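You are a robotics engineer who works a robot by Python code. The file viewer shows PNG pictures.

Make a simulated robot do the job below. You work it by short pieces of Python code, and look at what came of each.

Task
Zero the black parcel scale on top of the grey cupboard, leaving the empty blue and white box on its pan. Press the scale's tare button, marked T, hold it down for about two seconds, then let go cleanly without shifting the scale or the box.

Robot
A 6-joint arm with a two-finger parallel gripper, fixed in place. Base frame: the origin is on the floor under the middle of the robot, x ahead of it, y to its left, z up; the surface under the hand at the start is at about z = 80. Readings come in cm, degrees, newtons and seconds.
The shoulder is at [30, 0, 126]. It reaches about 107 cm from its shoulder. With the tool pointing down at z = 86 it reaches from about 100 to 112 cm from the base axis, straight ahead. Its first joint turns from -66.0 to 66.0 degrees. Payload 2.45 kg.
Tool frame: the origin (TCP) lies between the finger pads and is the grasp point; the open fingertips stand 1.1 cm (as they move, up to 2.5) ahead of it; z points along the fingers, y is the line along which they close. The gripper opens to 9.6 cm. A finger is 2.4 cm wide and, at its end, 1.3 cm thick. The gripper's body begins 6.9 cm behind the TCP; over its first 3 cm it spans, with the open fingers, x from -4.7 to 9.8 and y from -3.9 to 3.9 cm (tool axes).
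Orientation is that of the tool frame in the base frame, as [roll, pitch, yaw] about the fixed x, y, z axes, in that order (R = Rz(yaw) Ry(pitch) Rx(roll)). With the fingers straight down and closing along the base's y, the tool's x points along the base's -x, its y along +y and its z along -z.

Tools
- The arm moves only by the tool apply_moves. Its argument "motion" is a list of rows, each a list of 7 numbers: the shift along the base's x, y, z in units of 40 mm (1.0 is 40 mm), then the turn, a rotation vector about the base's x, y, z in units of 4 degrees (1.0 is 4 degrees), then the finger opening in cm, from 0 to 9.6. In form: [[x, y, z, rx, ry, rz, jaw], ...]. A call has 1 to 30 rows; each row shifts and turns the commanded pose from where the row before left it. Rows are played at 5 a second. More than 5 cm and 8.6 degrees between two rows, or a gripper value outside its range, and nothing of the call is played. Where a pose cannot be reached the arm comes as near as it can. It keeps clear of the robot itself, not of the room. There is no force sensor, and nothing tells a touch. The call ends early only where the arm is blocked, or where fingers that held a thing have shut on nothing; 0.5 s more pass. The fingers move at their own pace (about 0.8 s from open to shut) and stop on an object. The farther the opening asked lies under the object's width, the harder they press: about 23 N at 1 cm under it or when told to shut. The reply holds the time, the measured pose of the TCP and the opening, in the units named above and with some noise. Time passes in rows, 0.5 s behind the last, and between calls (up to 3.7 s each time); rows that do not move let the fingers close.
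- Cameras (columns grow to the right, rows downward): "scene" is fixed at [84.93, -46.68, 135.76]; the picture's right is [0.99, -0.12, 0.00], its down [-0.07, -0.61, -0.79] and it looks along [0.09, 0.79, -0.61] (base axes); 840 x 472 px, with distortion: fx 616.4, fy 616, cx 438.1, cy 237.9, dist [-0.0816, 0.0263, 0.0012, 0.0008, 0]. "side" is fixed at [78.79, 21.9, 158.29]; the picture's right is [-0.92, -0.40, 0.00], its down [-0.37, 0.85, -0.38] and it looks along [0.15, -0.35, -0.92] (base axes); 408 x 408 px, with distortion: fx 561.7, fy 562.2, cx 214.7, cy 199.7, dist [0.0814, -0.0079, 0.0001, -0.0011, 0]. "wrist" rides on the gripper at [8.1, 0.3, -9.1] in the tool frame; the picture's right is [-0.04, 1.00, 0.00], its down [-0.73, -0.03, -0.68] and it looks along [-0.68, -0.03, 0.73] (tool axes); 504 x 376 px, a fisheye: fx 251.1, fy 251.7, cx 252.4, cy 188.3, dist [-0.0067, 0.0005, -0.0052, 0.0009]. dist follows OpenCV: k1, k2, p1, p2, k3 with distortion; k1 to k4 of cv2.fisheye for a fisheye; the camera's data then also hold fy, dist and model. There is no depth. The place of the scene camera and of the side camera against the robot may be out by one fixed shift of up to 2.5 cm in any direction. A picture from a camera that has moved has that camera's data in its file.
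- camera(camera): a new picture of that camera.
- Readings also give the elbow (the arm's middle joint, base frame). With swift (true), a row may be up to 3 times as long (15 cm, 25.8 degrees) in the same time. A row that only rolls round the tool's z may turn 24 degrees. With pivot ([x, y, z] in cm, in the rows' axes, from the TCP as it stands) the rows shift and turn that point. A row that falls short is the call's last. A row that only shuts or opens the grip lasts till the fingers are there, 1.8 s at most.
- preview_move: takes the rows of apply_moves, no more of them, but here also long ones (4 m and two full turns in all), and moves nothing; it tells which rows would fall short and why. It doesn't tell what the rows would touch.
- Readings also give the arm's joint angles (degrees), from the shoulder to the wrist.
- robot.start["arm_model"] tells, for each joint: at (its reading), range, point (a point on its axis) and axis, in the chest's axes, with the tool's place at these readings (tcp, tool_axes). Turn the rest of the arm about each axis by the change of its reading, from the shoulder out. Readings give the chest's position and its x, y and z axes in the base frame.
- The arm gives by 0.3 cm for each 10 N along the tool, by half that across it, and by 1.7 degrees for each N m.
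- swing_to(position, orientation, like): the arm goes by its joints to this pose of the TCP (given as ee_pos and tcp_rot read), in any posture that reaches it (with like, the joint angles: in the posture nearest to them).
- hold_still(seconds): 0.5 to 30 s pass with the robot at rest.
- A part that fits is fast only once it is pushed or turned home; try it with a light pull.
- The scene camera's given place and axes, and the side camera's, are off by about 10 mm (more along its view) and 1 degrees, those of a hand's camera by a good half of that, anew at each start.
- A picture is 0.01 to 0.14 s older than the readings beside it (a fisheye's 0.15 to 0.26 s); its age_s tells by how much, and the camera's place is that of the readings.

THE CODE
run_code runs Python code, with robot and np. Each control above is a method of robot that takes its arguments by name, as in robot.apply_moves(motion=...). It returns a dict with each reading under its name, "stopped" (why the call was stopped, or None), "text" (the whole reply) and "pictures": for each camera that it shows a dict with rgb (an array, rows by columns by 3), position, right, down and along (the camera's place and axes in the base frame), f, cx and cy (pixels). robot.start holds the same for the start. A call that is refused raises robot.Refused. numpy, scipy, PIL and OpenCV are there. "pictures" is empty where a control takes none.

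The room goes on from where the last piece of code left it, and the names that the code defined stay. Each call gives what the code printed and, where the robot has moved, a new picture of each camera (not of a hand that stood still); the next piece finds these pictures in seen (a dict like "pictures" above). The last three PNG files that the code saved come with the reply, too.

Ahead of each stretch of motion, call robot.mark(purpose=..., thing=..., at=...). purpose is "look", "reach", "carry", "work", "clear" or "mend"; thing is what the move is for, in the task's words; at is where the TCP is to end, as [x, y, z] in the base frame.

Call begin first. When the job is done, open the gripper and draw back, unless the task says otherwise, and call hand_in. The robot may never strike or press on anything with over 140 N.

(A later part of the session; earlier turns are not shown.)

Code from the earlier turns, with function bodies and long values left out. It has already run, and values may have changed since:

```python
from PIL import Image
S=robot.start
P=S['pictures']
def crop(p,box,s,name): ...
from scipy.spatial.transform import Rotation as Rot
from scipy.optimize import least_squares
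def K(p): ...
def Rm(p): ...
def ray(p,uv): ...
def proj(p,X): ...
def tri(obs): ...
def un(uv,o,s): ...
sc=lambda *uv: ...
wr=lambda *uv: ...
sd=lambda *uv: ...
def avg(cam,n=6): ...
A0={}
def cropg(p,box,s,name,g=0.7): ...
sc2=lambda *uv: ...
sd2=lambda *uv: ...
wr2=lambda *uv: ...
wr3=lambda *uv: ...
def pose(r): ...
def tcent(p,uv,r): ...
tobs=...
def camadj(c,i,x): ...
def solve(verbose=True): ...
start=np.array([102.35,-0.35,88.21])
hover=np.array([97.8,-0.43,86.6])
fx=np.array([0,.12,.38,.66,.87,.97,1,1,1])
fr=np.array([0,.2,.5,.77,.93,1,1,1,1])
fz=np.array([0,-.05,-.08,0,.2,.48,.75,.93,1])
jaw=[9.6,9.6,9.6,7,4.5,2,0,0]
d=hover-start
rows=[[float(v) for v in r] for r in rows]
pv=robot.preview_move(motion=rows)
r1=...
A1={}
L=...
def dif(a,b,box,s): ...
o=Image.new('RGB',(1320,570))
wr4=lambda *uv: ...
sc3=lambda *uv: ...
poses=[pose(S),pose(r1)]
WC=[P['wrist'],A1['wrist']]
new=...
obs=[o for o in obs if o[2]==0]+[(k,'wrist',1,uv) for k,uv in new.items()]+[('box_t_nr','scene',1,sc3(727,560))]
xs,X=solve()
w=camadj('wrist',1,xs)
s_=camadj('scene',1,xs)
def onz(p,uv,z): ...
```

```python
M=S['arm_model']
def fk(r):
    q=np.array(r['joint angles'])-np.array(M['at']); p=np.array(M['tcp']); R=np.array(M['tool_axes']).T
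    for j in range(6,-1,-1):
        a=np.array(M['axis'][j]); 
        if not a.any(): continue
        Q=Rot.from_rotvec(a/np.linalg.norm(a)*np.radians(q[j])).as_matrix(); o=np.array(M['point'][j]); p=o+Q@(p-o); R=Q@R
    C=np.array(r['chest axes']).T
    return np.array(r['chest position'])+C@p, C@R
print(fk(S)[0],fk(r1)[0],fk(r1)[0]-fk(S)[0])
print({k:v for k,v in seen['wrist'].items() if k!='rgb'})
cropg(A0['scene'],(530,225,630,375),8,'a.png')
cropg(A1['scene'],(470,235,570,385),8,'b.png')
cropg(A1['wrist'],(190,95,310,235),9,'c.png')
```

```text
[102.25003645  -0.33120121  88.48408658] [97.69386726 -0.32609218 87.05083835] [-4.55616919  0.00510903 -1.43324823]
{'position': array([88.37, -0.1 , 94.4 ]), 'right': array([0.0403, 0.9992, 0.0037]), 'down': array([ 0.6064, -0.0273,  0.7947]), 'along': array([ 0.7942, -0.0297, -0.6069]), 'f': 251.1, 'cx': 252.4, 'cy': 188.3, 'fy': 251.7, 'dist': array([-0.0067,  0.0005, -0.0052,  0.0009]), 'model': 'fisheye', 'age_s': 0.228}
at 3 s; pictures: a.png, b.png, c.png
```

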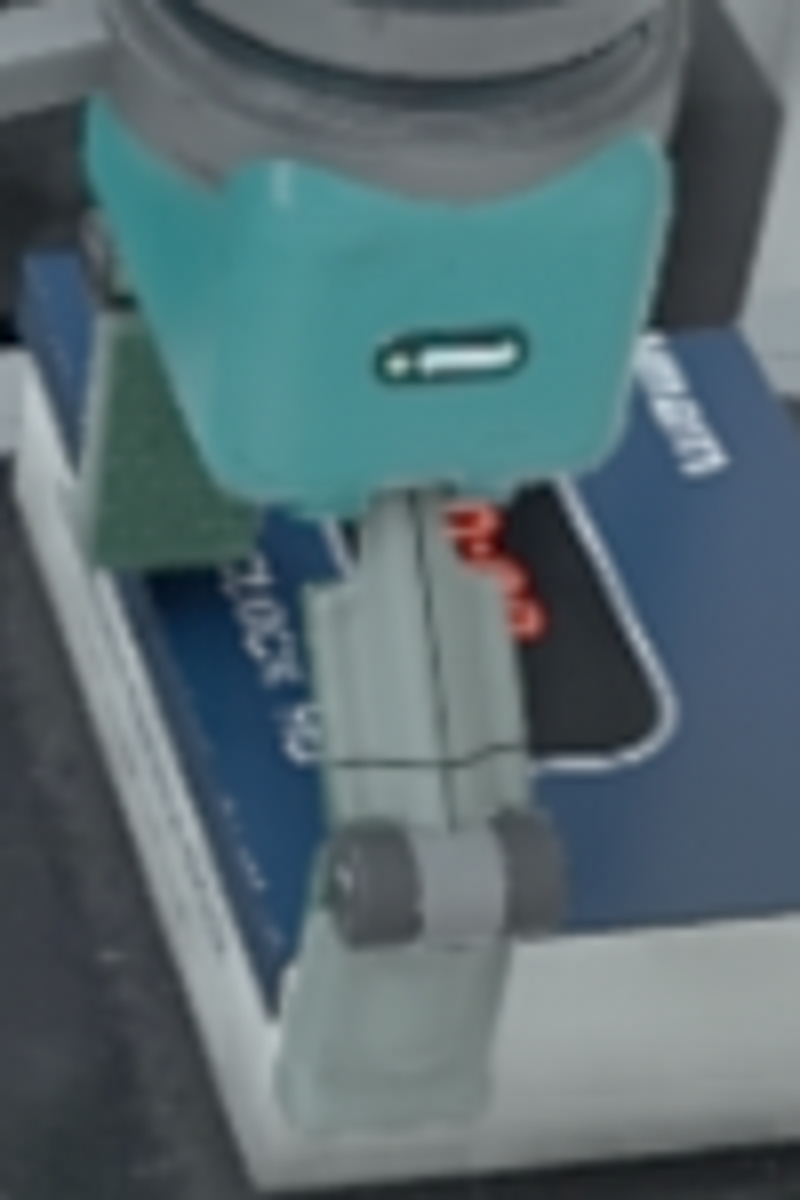

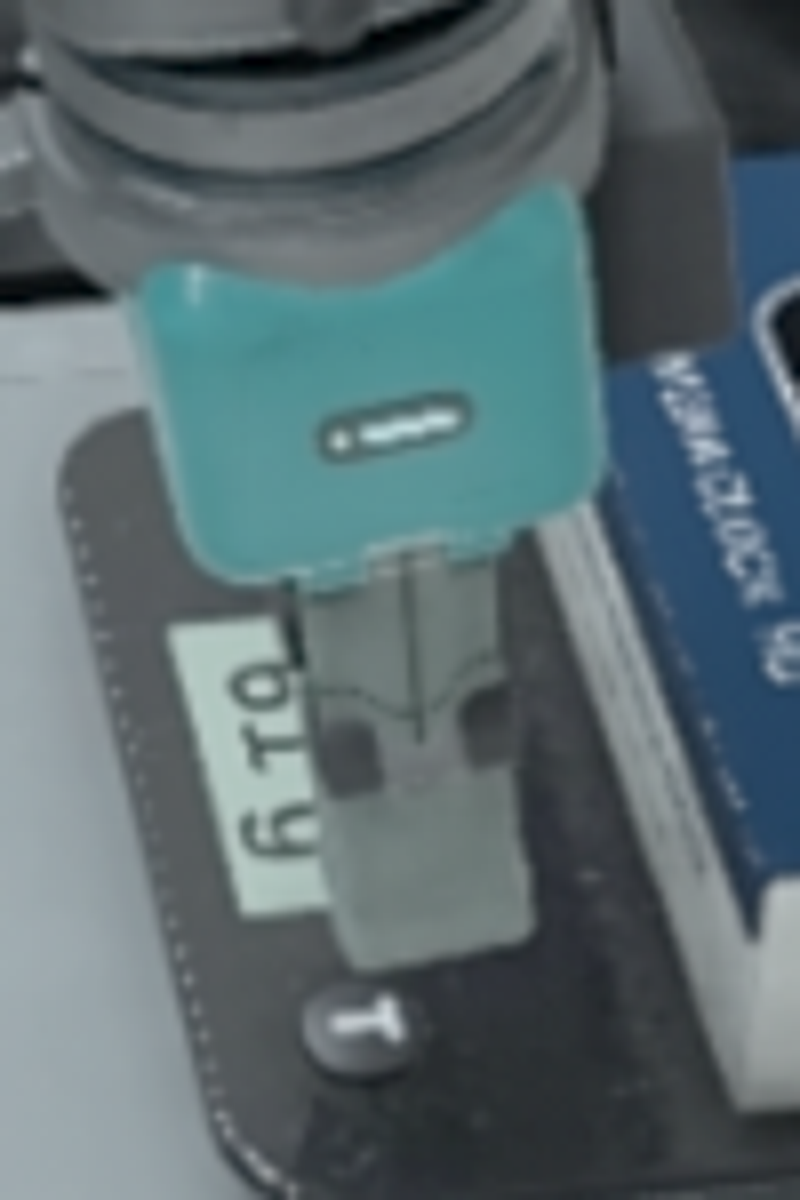

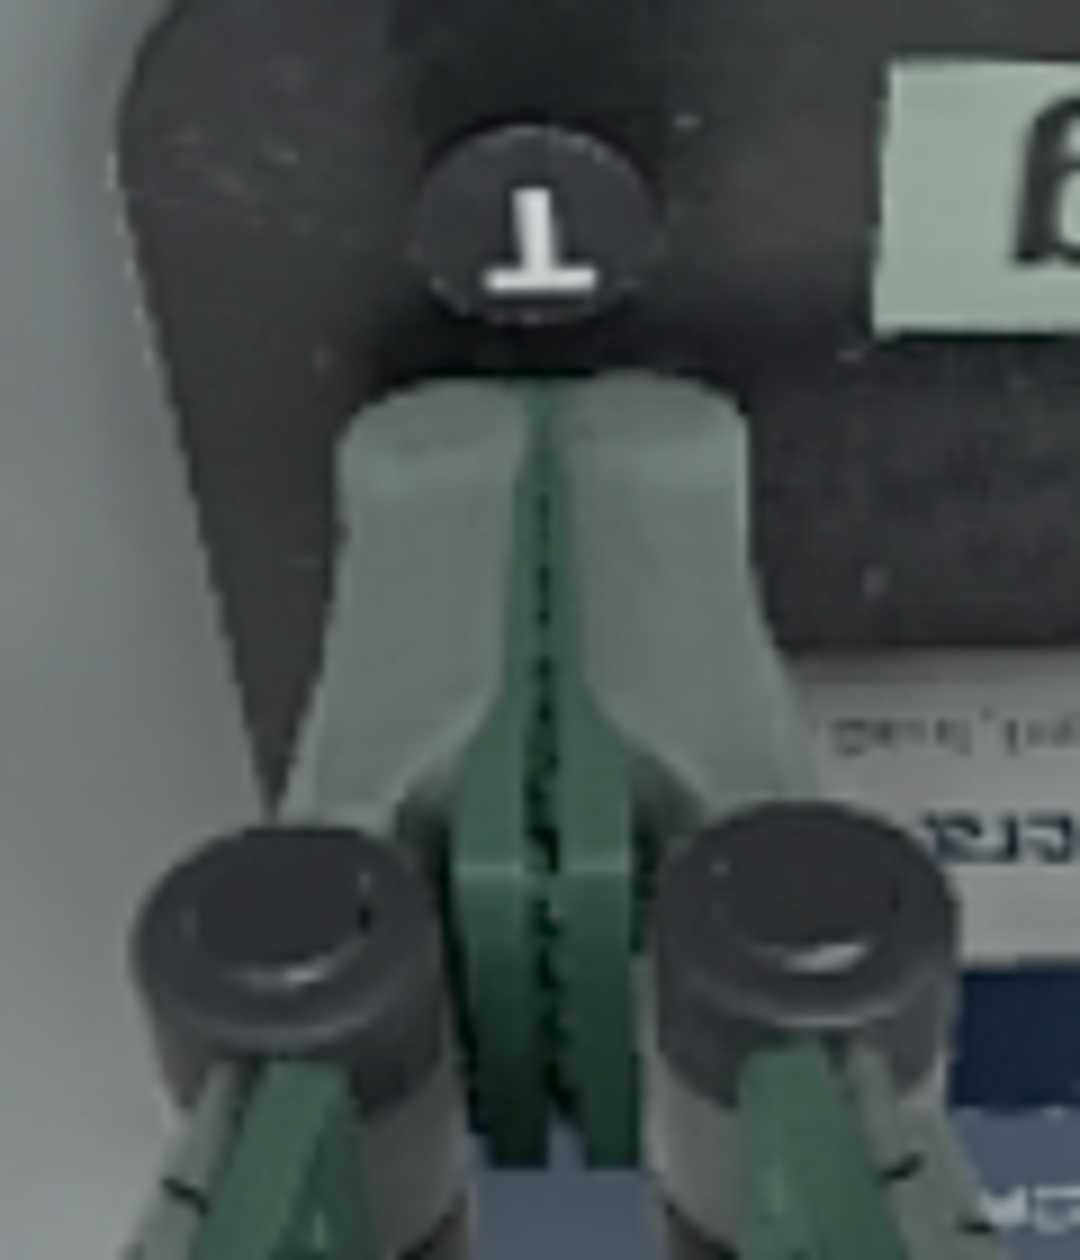

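```python
sA=lambda *uv:un(uv,(530,225),8); sB=lambda *uv:un(uv,(470,235),8); wC=lambda *uv:un(uv,(190,95),9)
off=np.mean([pose(r)[0]-fk(r)[0] for r in (S,r1)],0); print(off)
PS=[(fk(r)[0]+off,fk(r)[1]) for r in (S,r1)]
Rct=Rot.from_matrix([ (Rm(WC[i])@PS[i][1]) for i in range(2)]).mean().as_matrix()
def solve2(sp=0.06):
    names=sorted({o[0] for o in obs}); n=len(PS)
    # 0:21 cams, 21 w, 22 dz, 23 zt, 24 wt, 25 yt, 26:29 led, then poses, then points
    x0=np.r_[np.zeros(21),1.15,0,2.4,1.1,0.8,0.5,-3.7,-9,np.zeros(6*n),np.ravel([X[k] for k in names])]
    b=29+6*n
    def ps(i,x): v=x[29+6*i:35+6*i]; return PS[i][0]+v[:3],Rot.from_rotvec(np.radians(v[3:])).as_matrix()@PS[i][1]
    def cam(c,i,x):
        if c!='wrist': return camadj(c,i,x)
        t,R=ps(i,x); p=dict(P['wrist']); p['position']=t+R@(np.array([8.1,.3,-9.1])+Rct.T@x[12:15])
        p['right'],p['down'],p['along']=Rot.from_rotvec(np.radians(x[15:18])).as_matrix()@Rct@R.T; return p
    def res(x):
        XX=dict(zip(names,x[b:].reshape(-1,3))); r=[]
        C={(c,i):cam(c,i,x) for c in('scene','side','wrist') for i in range(n)}
        for k,c,i,uv in obs: r+=list((proj(C[c,i],XX[k])[0]-uv)/(1.0 if k.startswith('box') else 0.4))
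        T=[((t[0]*x[21],t[1],t[2]+x[22]),c,i,uv,1.) for t,c,i,uv in tobs]
        T+=[((x[24],0,x[23]),'wrist',1,wC(541,377),.7),((x[24],-x[25],x[23]),'scene',1,sB(352,975),1.),((-x[24],-x[25],x[23]),'scene',1,sB(534,938),1.),
            (x[26:29],'scene',0,sA(398,363),.3),(x[26:29],'scene',1,sB(341,440),.3)]
        for t,c,i,uv,s in T:
            p,R=ps(i,x); r+=list((proj(C[c,i],p+R@np.array(t))[0]-uv)/s)
        r+=list(x[:21]/np.array([.7,.7,1.2,.7,.7,.7]*2+[.4,.4,.6,.45,.45,.45]+[1.2]*3)); r+=[(x[21]-1.15)/.1,x[22]/.08,(x[23]-2.35)/.2,(x[24]-x[21])/.05,(x[25]-.7)/.3,(x[27]+3.7)/.5]
        r+=list(x[29:b]/np.tile([sp]*3+[.12]*3,n))
        zs=np.array([XX[k][2] for k in names if k.startswith('d_')]); r+=list((zs-zs.mean())/.03)
        return np.array(r)
    s=least_squares(res,x0,loss='soft_l1'); sg=np.sqrt(np.diag(np.linalg.inv(s.jac.T@s.jac))); x=s.x
    print('cost',s.cost); print(x[:b].round(2))
    XX=dict(zip(names,x[b:].reshape(-1,3)))
    for j,k in enumerate(names):
        if k in('T','d_near_r','box_t_nr'): print(k,XX[k].round(2),sg[b+3*j:b+3+3*j].round(2))
    p,R=ps(n-1,x); e=p+R@np.array([x[24],0,x[23]]); print('edge',e.round(2),'edge-T',(e-XX['T']).round(2))
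    w=cam('wrist',1,x); print([onz(w,wC(*uv),XX['T'][2]).round(2) for uv in((412,235),(663,235),(536,143),(536,325))])
    return x,XX,cam
x2,X2,cam2=solve2(); _=solve2(0.12)
```

```text
[ 0.05304815 -0.0513533  -0.25746247]
cost 12.626805728333911
[-0.44 -0.09  1.36 -0.55  0.77 -0.55 -0.22 -0.28  0.69 -0.31  0.1  -0.11
  0.08  0.01 -0.56  0.14 -0.02 -0.63 -0.04  0.4  -0.69  1.15 -0.02  2.56
  1.19  0.91  0.53 -3.3  -9.43  0.01  0.01  0.02  0.01 -0.03 -0.05 -0.01
 -0.01 -0.02 -0.03  0.03  0.06]
T [97.54 -0.45 82.07] [0.08 0.06 0.15]
box_t_nr [102.06  -2.49  86.39] [0.12 0.08 0.17]
d_near_r [96.23  1.99 81.75] [0.08 0.06 0.15]
edge [97.   -0.39 84.04] edge-T [-0.54  0.06  1.98]
[array([97.33, -1.32, 82.07]), array([97.43,  0.42, 82.07]), array([96.6 , -0.42, 82.07]), array([98.2 , -0.51, 82.07])]
cost 12.49413603913692
[-0.46 -0.08  1.27 -0.54  0.74 -0.49 -0.23 -0.28  0.6  -0.31  0.12 -0.1
  0.08  0.01 -0.56  0.16 -0.04 -0.62 -0.08  0.4  -0.64  1.16 -0.02  2.57
  1.2   0.92  0.53 -3.29 -9.43  0.01  0.01  0.03  0.01 -0.03 -0.05 -0.01
 -0.01 -0.02 -0.03  0.03  0.06]
T [97.55 -0.45 82.04] [0.11 0.09 0.18]
box_t_nr [102.08  -2.49  86.38] [0.15 0.11 0.19]
d_near_r [96.23  1.99 81.73] [0.11 0.1  0.19]
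edge [97.   -0.4  84.04] edge-T [-0.55  0.06  2.  ]
[array([97.34, -1.33, 82.04]), array([97.44,  0.42, 82.04]), array([96.61, -0.42, 82.04]), array([98.21, -0.51, 82.04])]
at 3 s; pictures: none, as the robot has not moved
```

```python
dn=[(.1,-.03,-.6),(.1,-.03,-.8),(0,0,-.45),(0,0,-.3),(0,0,-.2),(0,0,-.08)]
up=[(0,0,.4),(0,0,.9),(0,0,.8),(0,0,.33)]
rows=[[a/4,b/4,c/4,0,0,0,0] for a,b,c in dn+[(0,0,0)]*10+up]
pv=robot.preview_move(motion=rows); print(pv['text'])
if pv['text'].startswith('every'):
    robot.mark(purpose='work',thing="the scale's tare button, marked T: press, hold two seconds, let go",at=[97.9,-0.47,86.8])
    r2=robot.apply_moves(motion=rows); print(r2['text'],r2['stopped'])
```

```text
every row is in reach
t: 6.9
ee_pos: [97.83, -0.58, 86.92]
tcp_rot: [-179.9, 9.9, -179.9]
opening: 0.02
joint angles: [0.4, 34.0, 0.0, 88.3, -0.1, -112.3, -0.4]
elbow: [58.13, -0.3, 91.52]
joints allow a turn about the tool's z of: [170.0, -170.0]
chest position: [30.37, 0.08, 125.93]
chest axes: [[1.0, 0.0, -0.002], [0.0, 1.0, -0.0001], [0.002, 0.0001, 1.0]] None
at 7 s; pictures: scene, wrist, side
```

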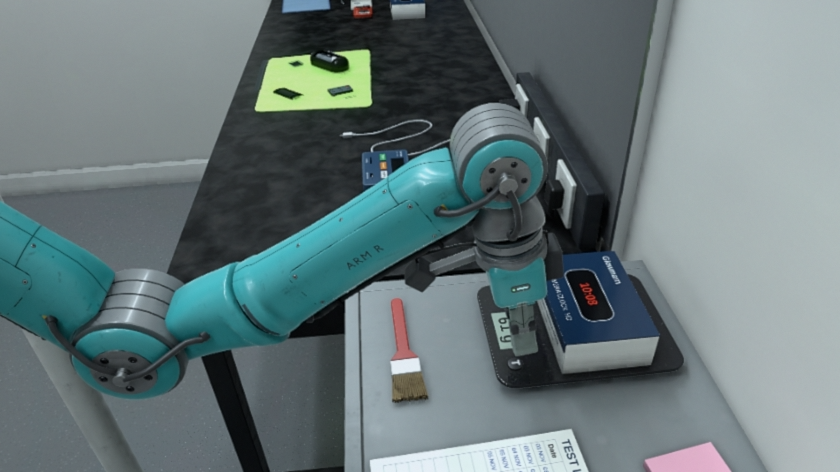

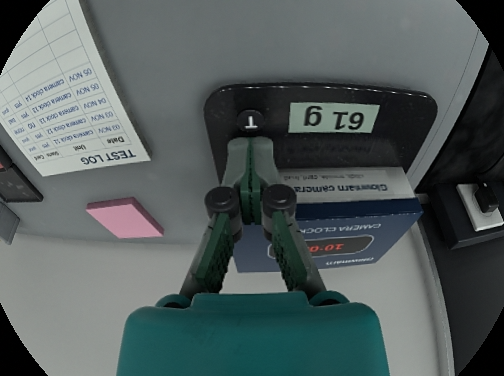

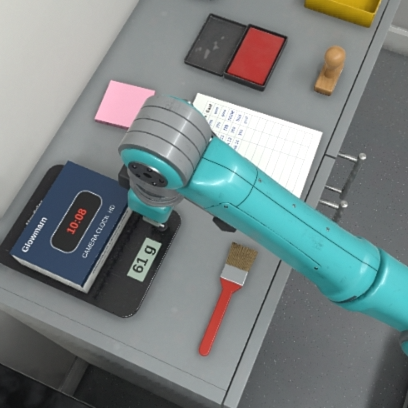

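```python
r3=robot.hold_still(seconds=1.5); print(r3['text'])
A2={}
for c in ('scene','wrist'):
    A2[c],L=avg(c,3)
cropg(A2['wrist'],(200,80,430,220),5,'b.png')
```

```text
t: 8.4
ee_pos: [97.83, -0.59, 86.89]
tcp_rot: [-179.9, 9.7, -180.0]
opening: 0.02
joint angles: [0.4, 34.0, 0.0, 88.2, -0.1, -112.3, -0.4]
elbow: [58.13, -0.3, 91.52]
chest position: [30.37, 0.08, 125.93]
chest axes: [[1.0, 0.0, -0.002], [0.0, 1.0, -0.0001], [0.002, 0.0001, 1.0]]
at 8 s; pictures: scene, wrist, side, b.png
```

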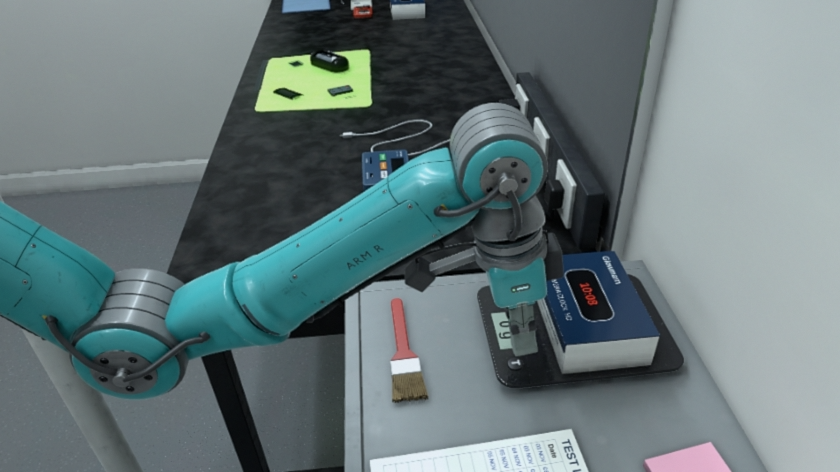

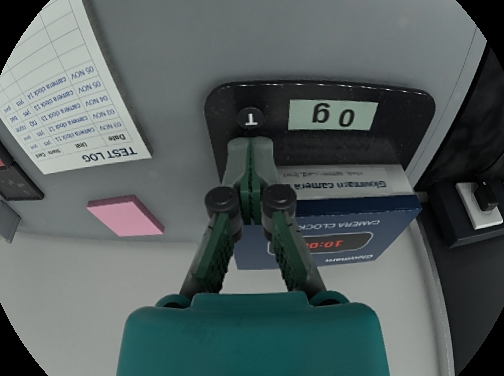

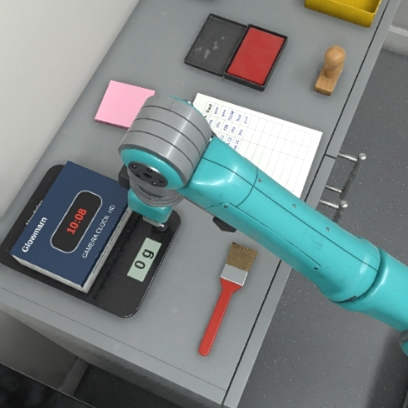

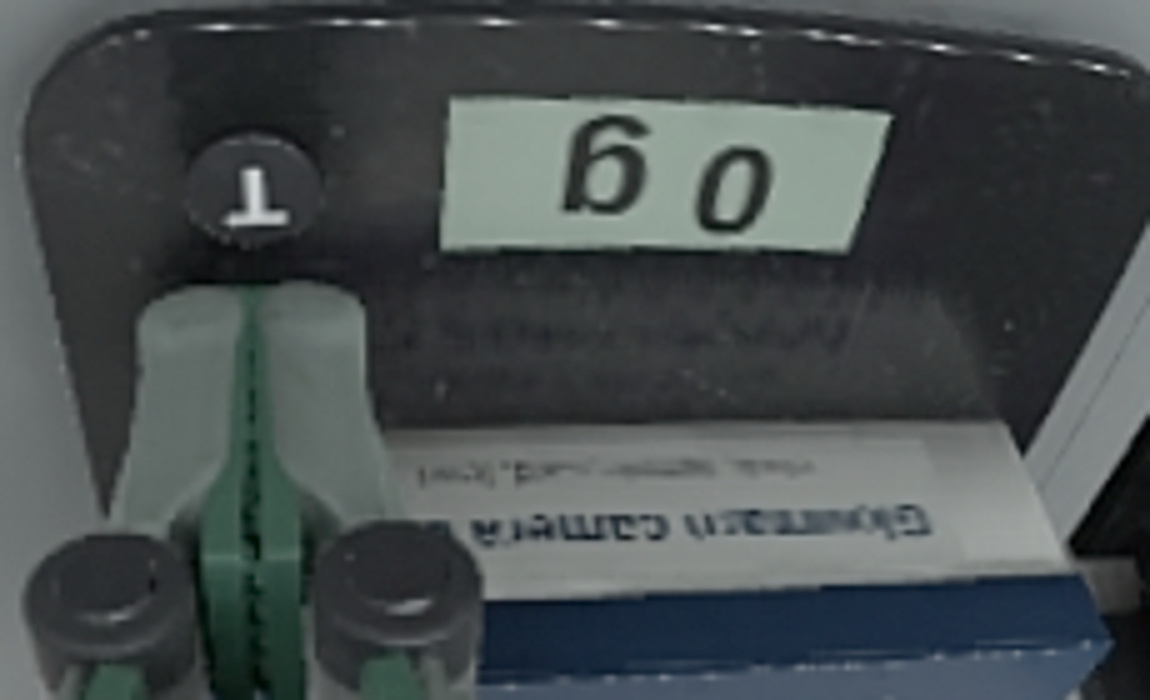

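```python
f=np.array([0,.08,.27,.52,.76,.93,1]); jaw=[2,4.5,7,9.6,9.6,9.6]
for lean in (-14,-17,-20,-24):
    rows=[[float(-1.0*d/4),0,float(8*d/4),0,float(lean*d/4),0,j] for d,j in zip(np.diff(f),jaw)]
    pv=robot.preview_move(motion=rows); print(lean,pv['text'])
    if pv['text'].startswith('every'):
        robot.mark(purpose='clear',thing='the black parcel scale',at=[96.8,-0.55,94.9])
        r4=robot.apply_moves(motion=rows); print(r4['text'],r4['stopped']); break
A3={}
for c in ('scene','side','wrist'):
    A3[c],L=avg(c,3)
o=Image.new('RGB',(1320,570)); o.paste(dif(A0['scene'],A3['scene'],(460,230,700,410),3),(0,0)); o.paste(dif(A0['side'],A3['side'],(0,140,200,330),3),(720,0)); o.save('c.png')
```

```text
-14 every row is in reach
t: 10.1
ee_pos: [96.87, -0.61, 94.74]
tcp_rot: [-179.8, 24.0, 179.9]
opening: 9.58
joint angles: [0.6, 31.6, 0.0, 103.5, 0.2, -111.0, -0.5]
elbow: [56.87, -0.26, 90.07]
joints allow a turn about the tool's z of: [170.0, -170.0]
chest position: [30.36, 0.08, 125.93]
chest axes: [[1.0, 0.0, -0.0019], [0.0, 1.0, -0.0001], [0.0019, 0.0001, 1.0]] None
at 10 s; pictures: scene, wrist, side, c.png
```

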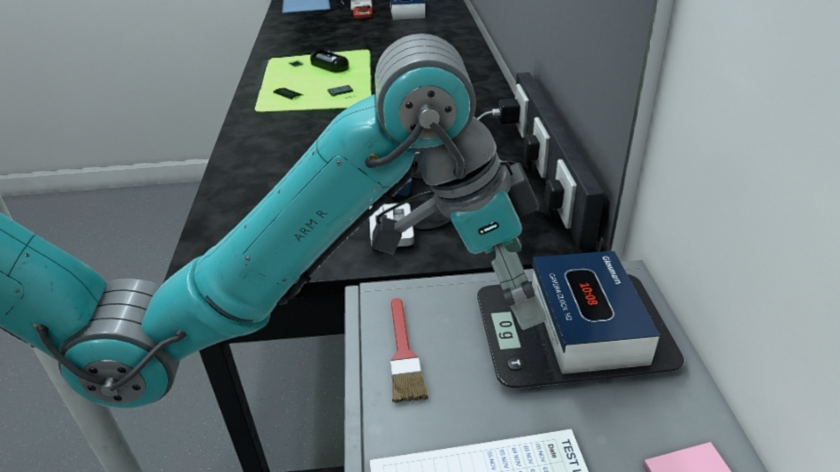

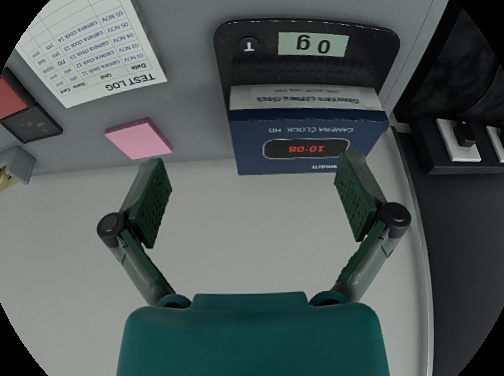

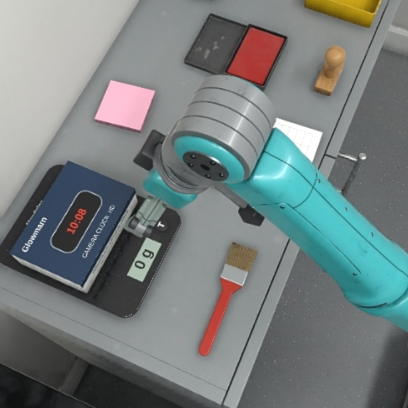

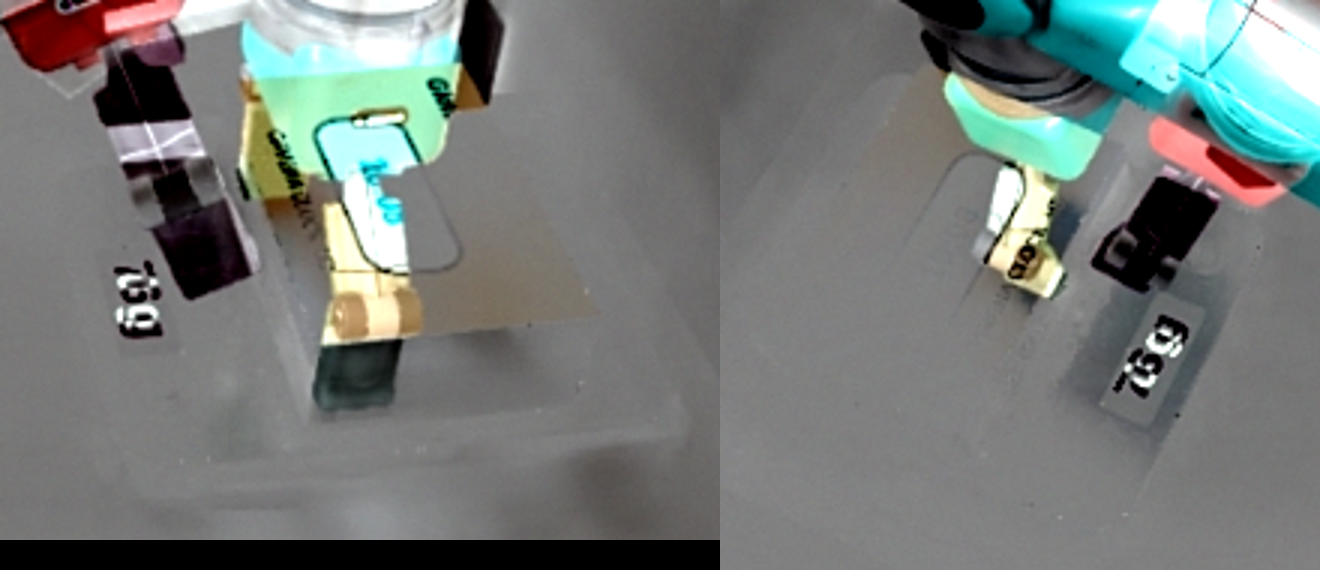

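Request:
hand_in()

```text
Handed in.
```

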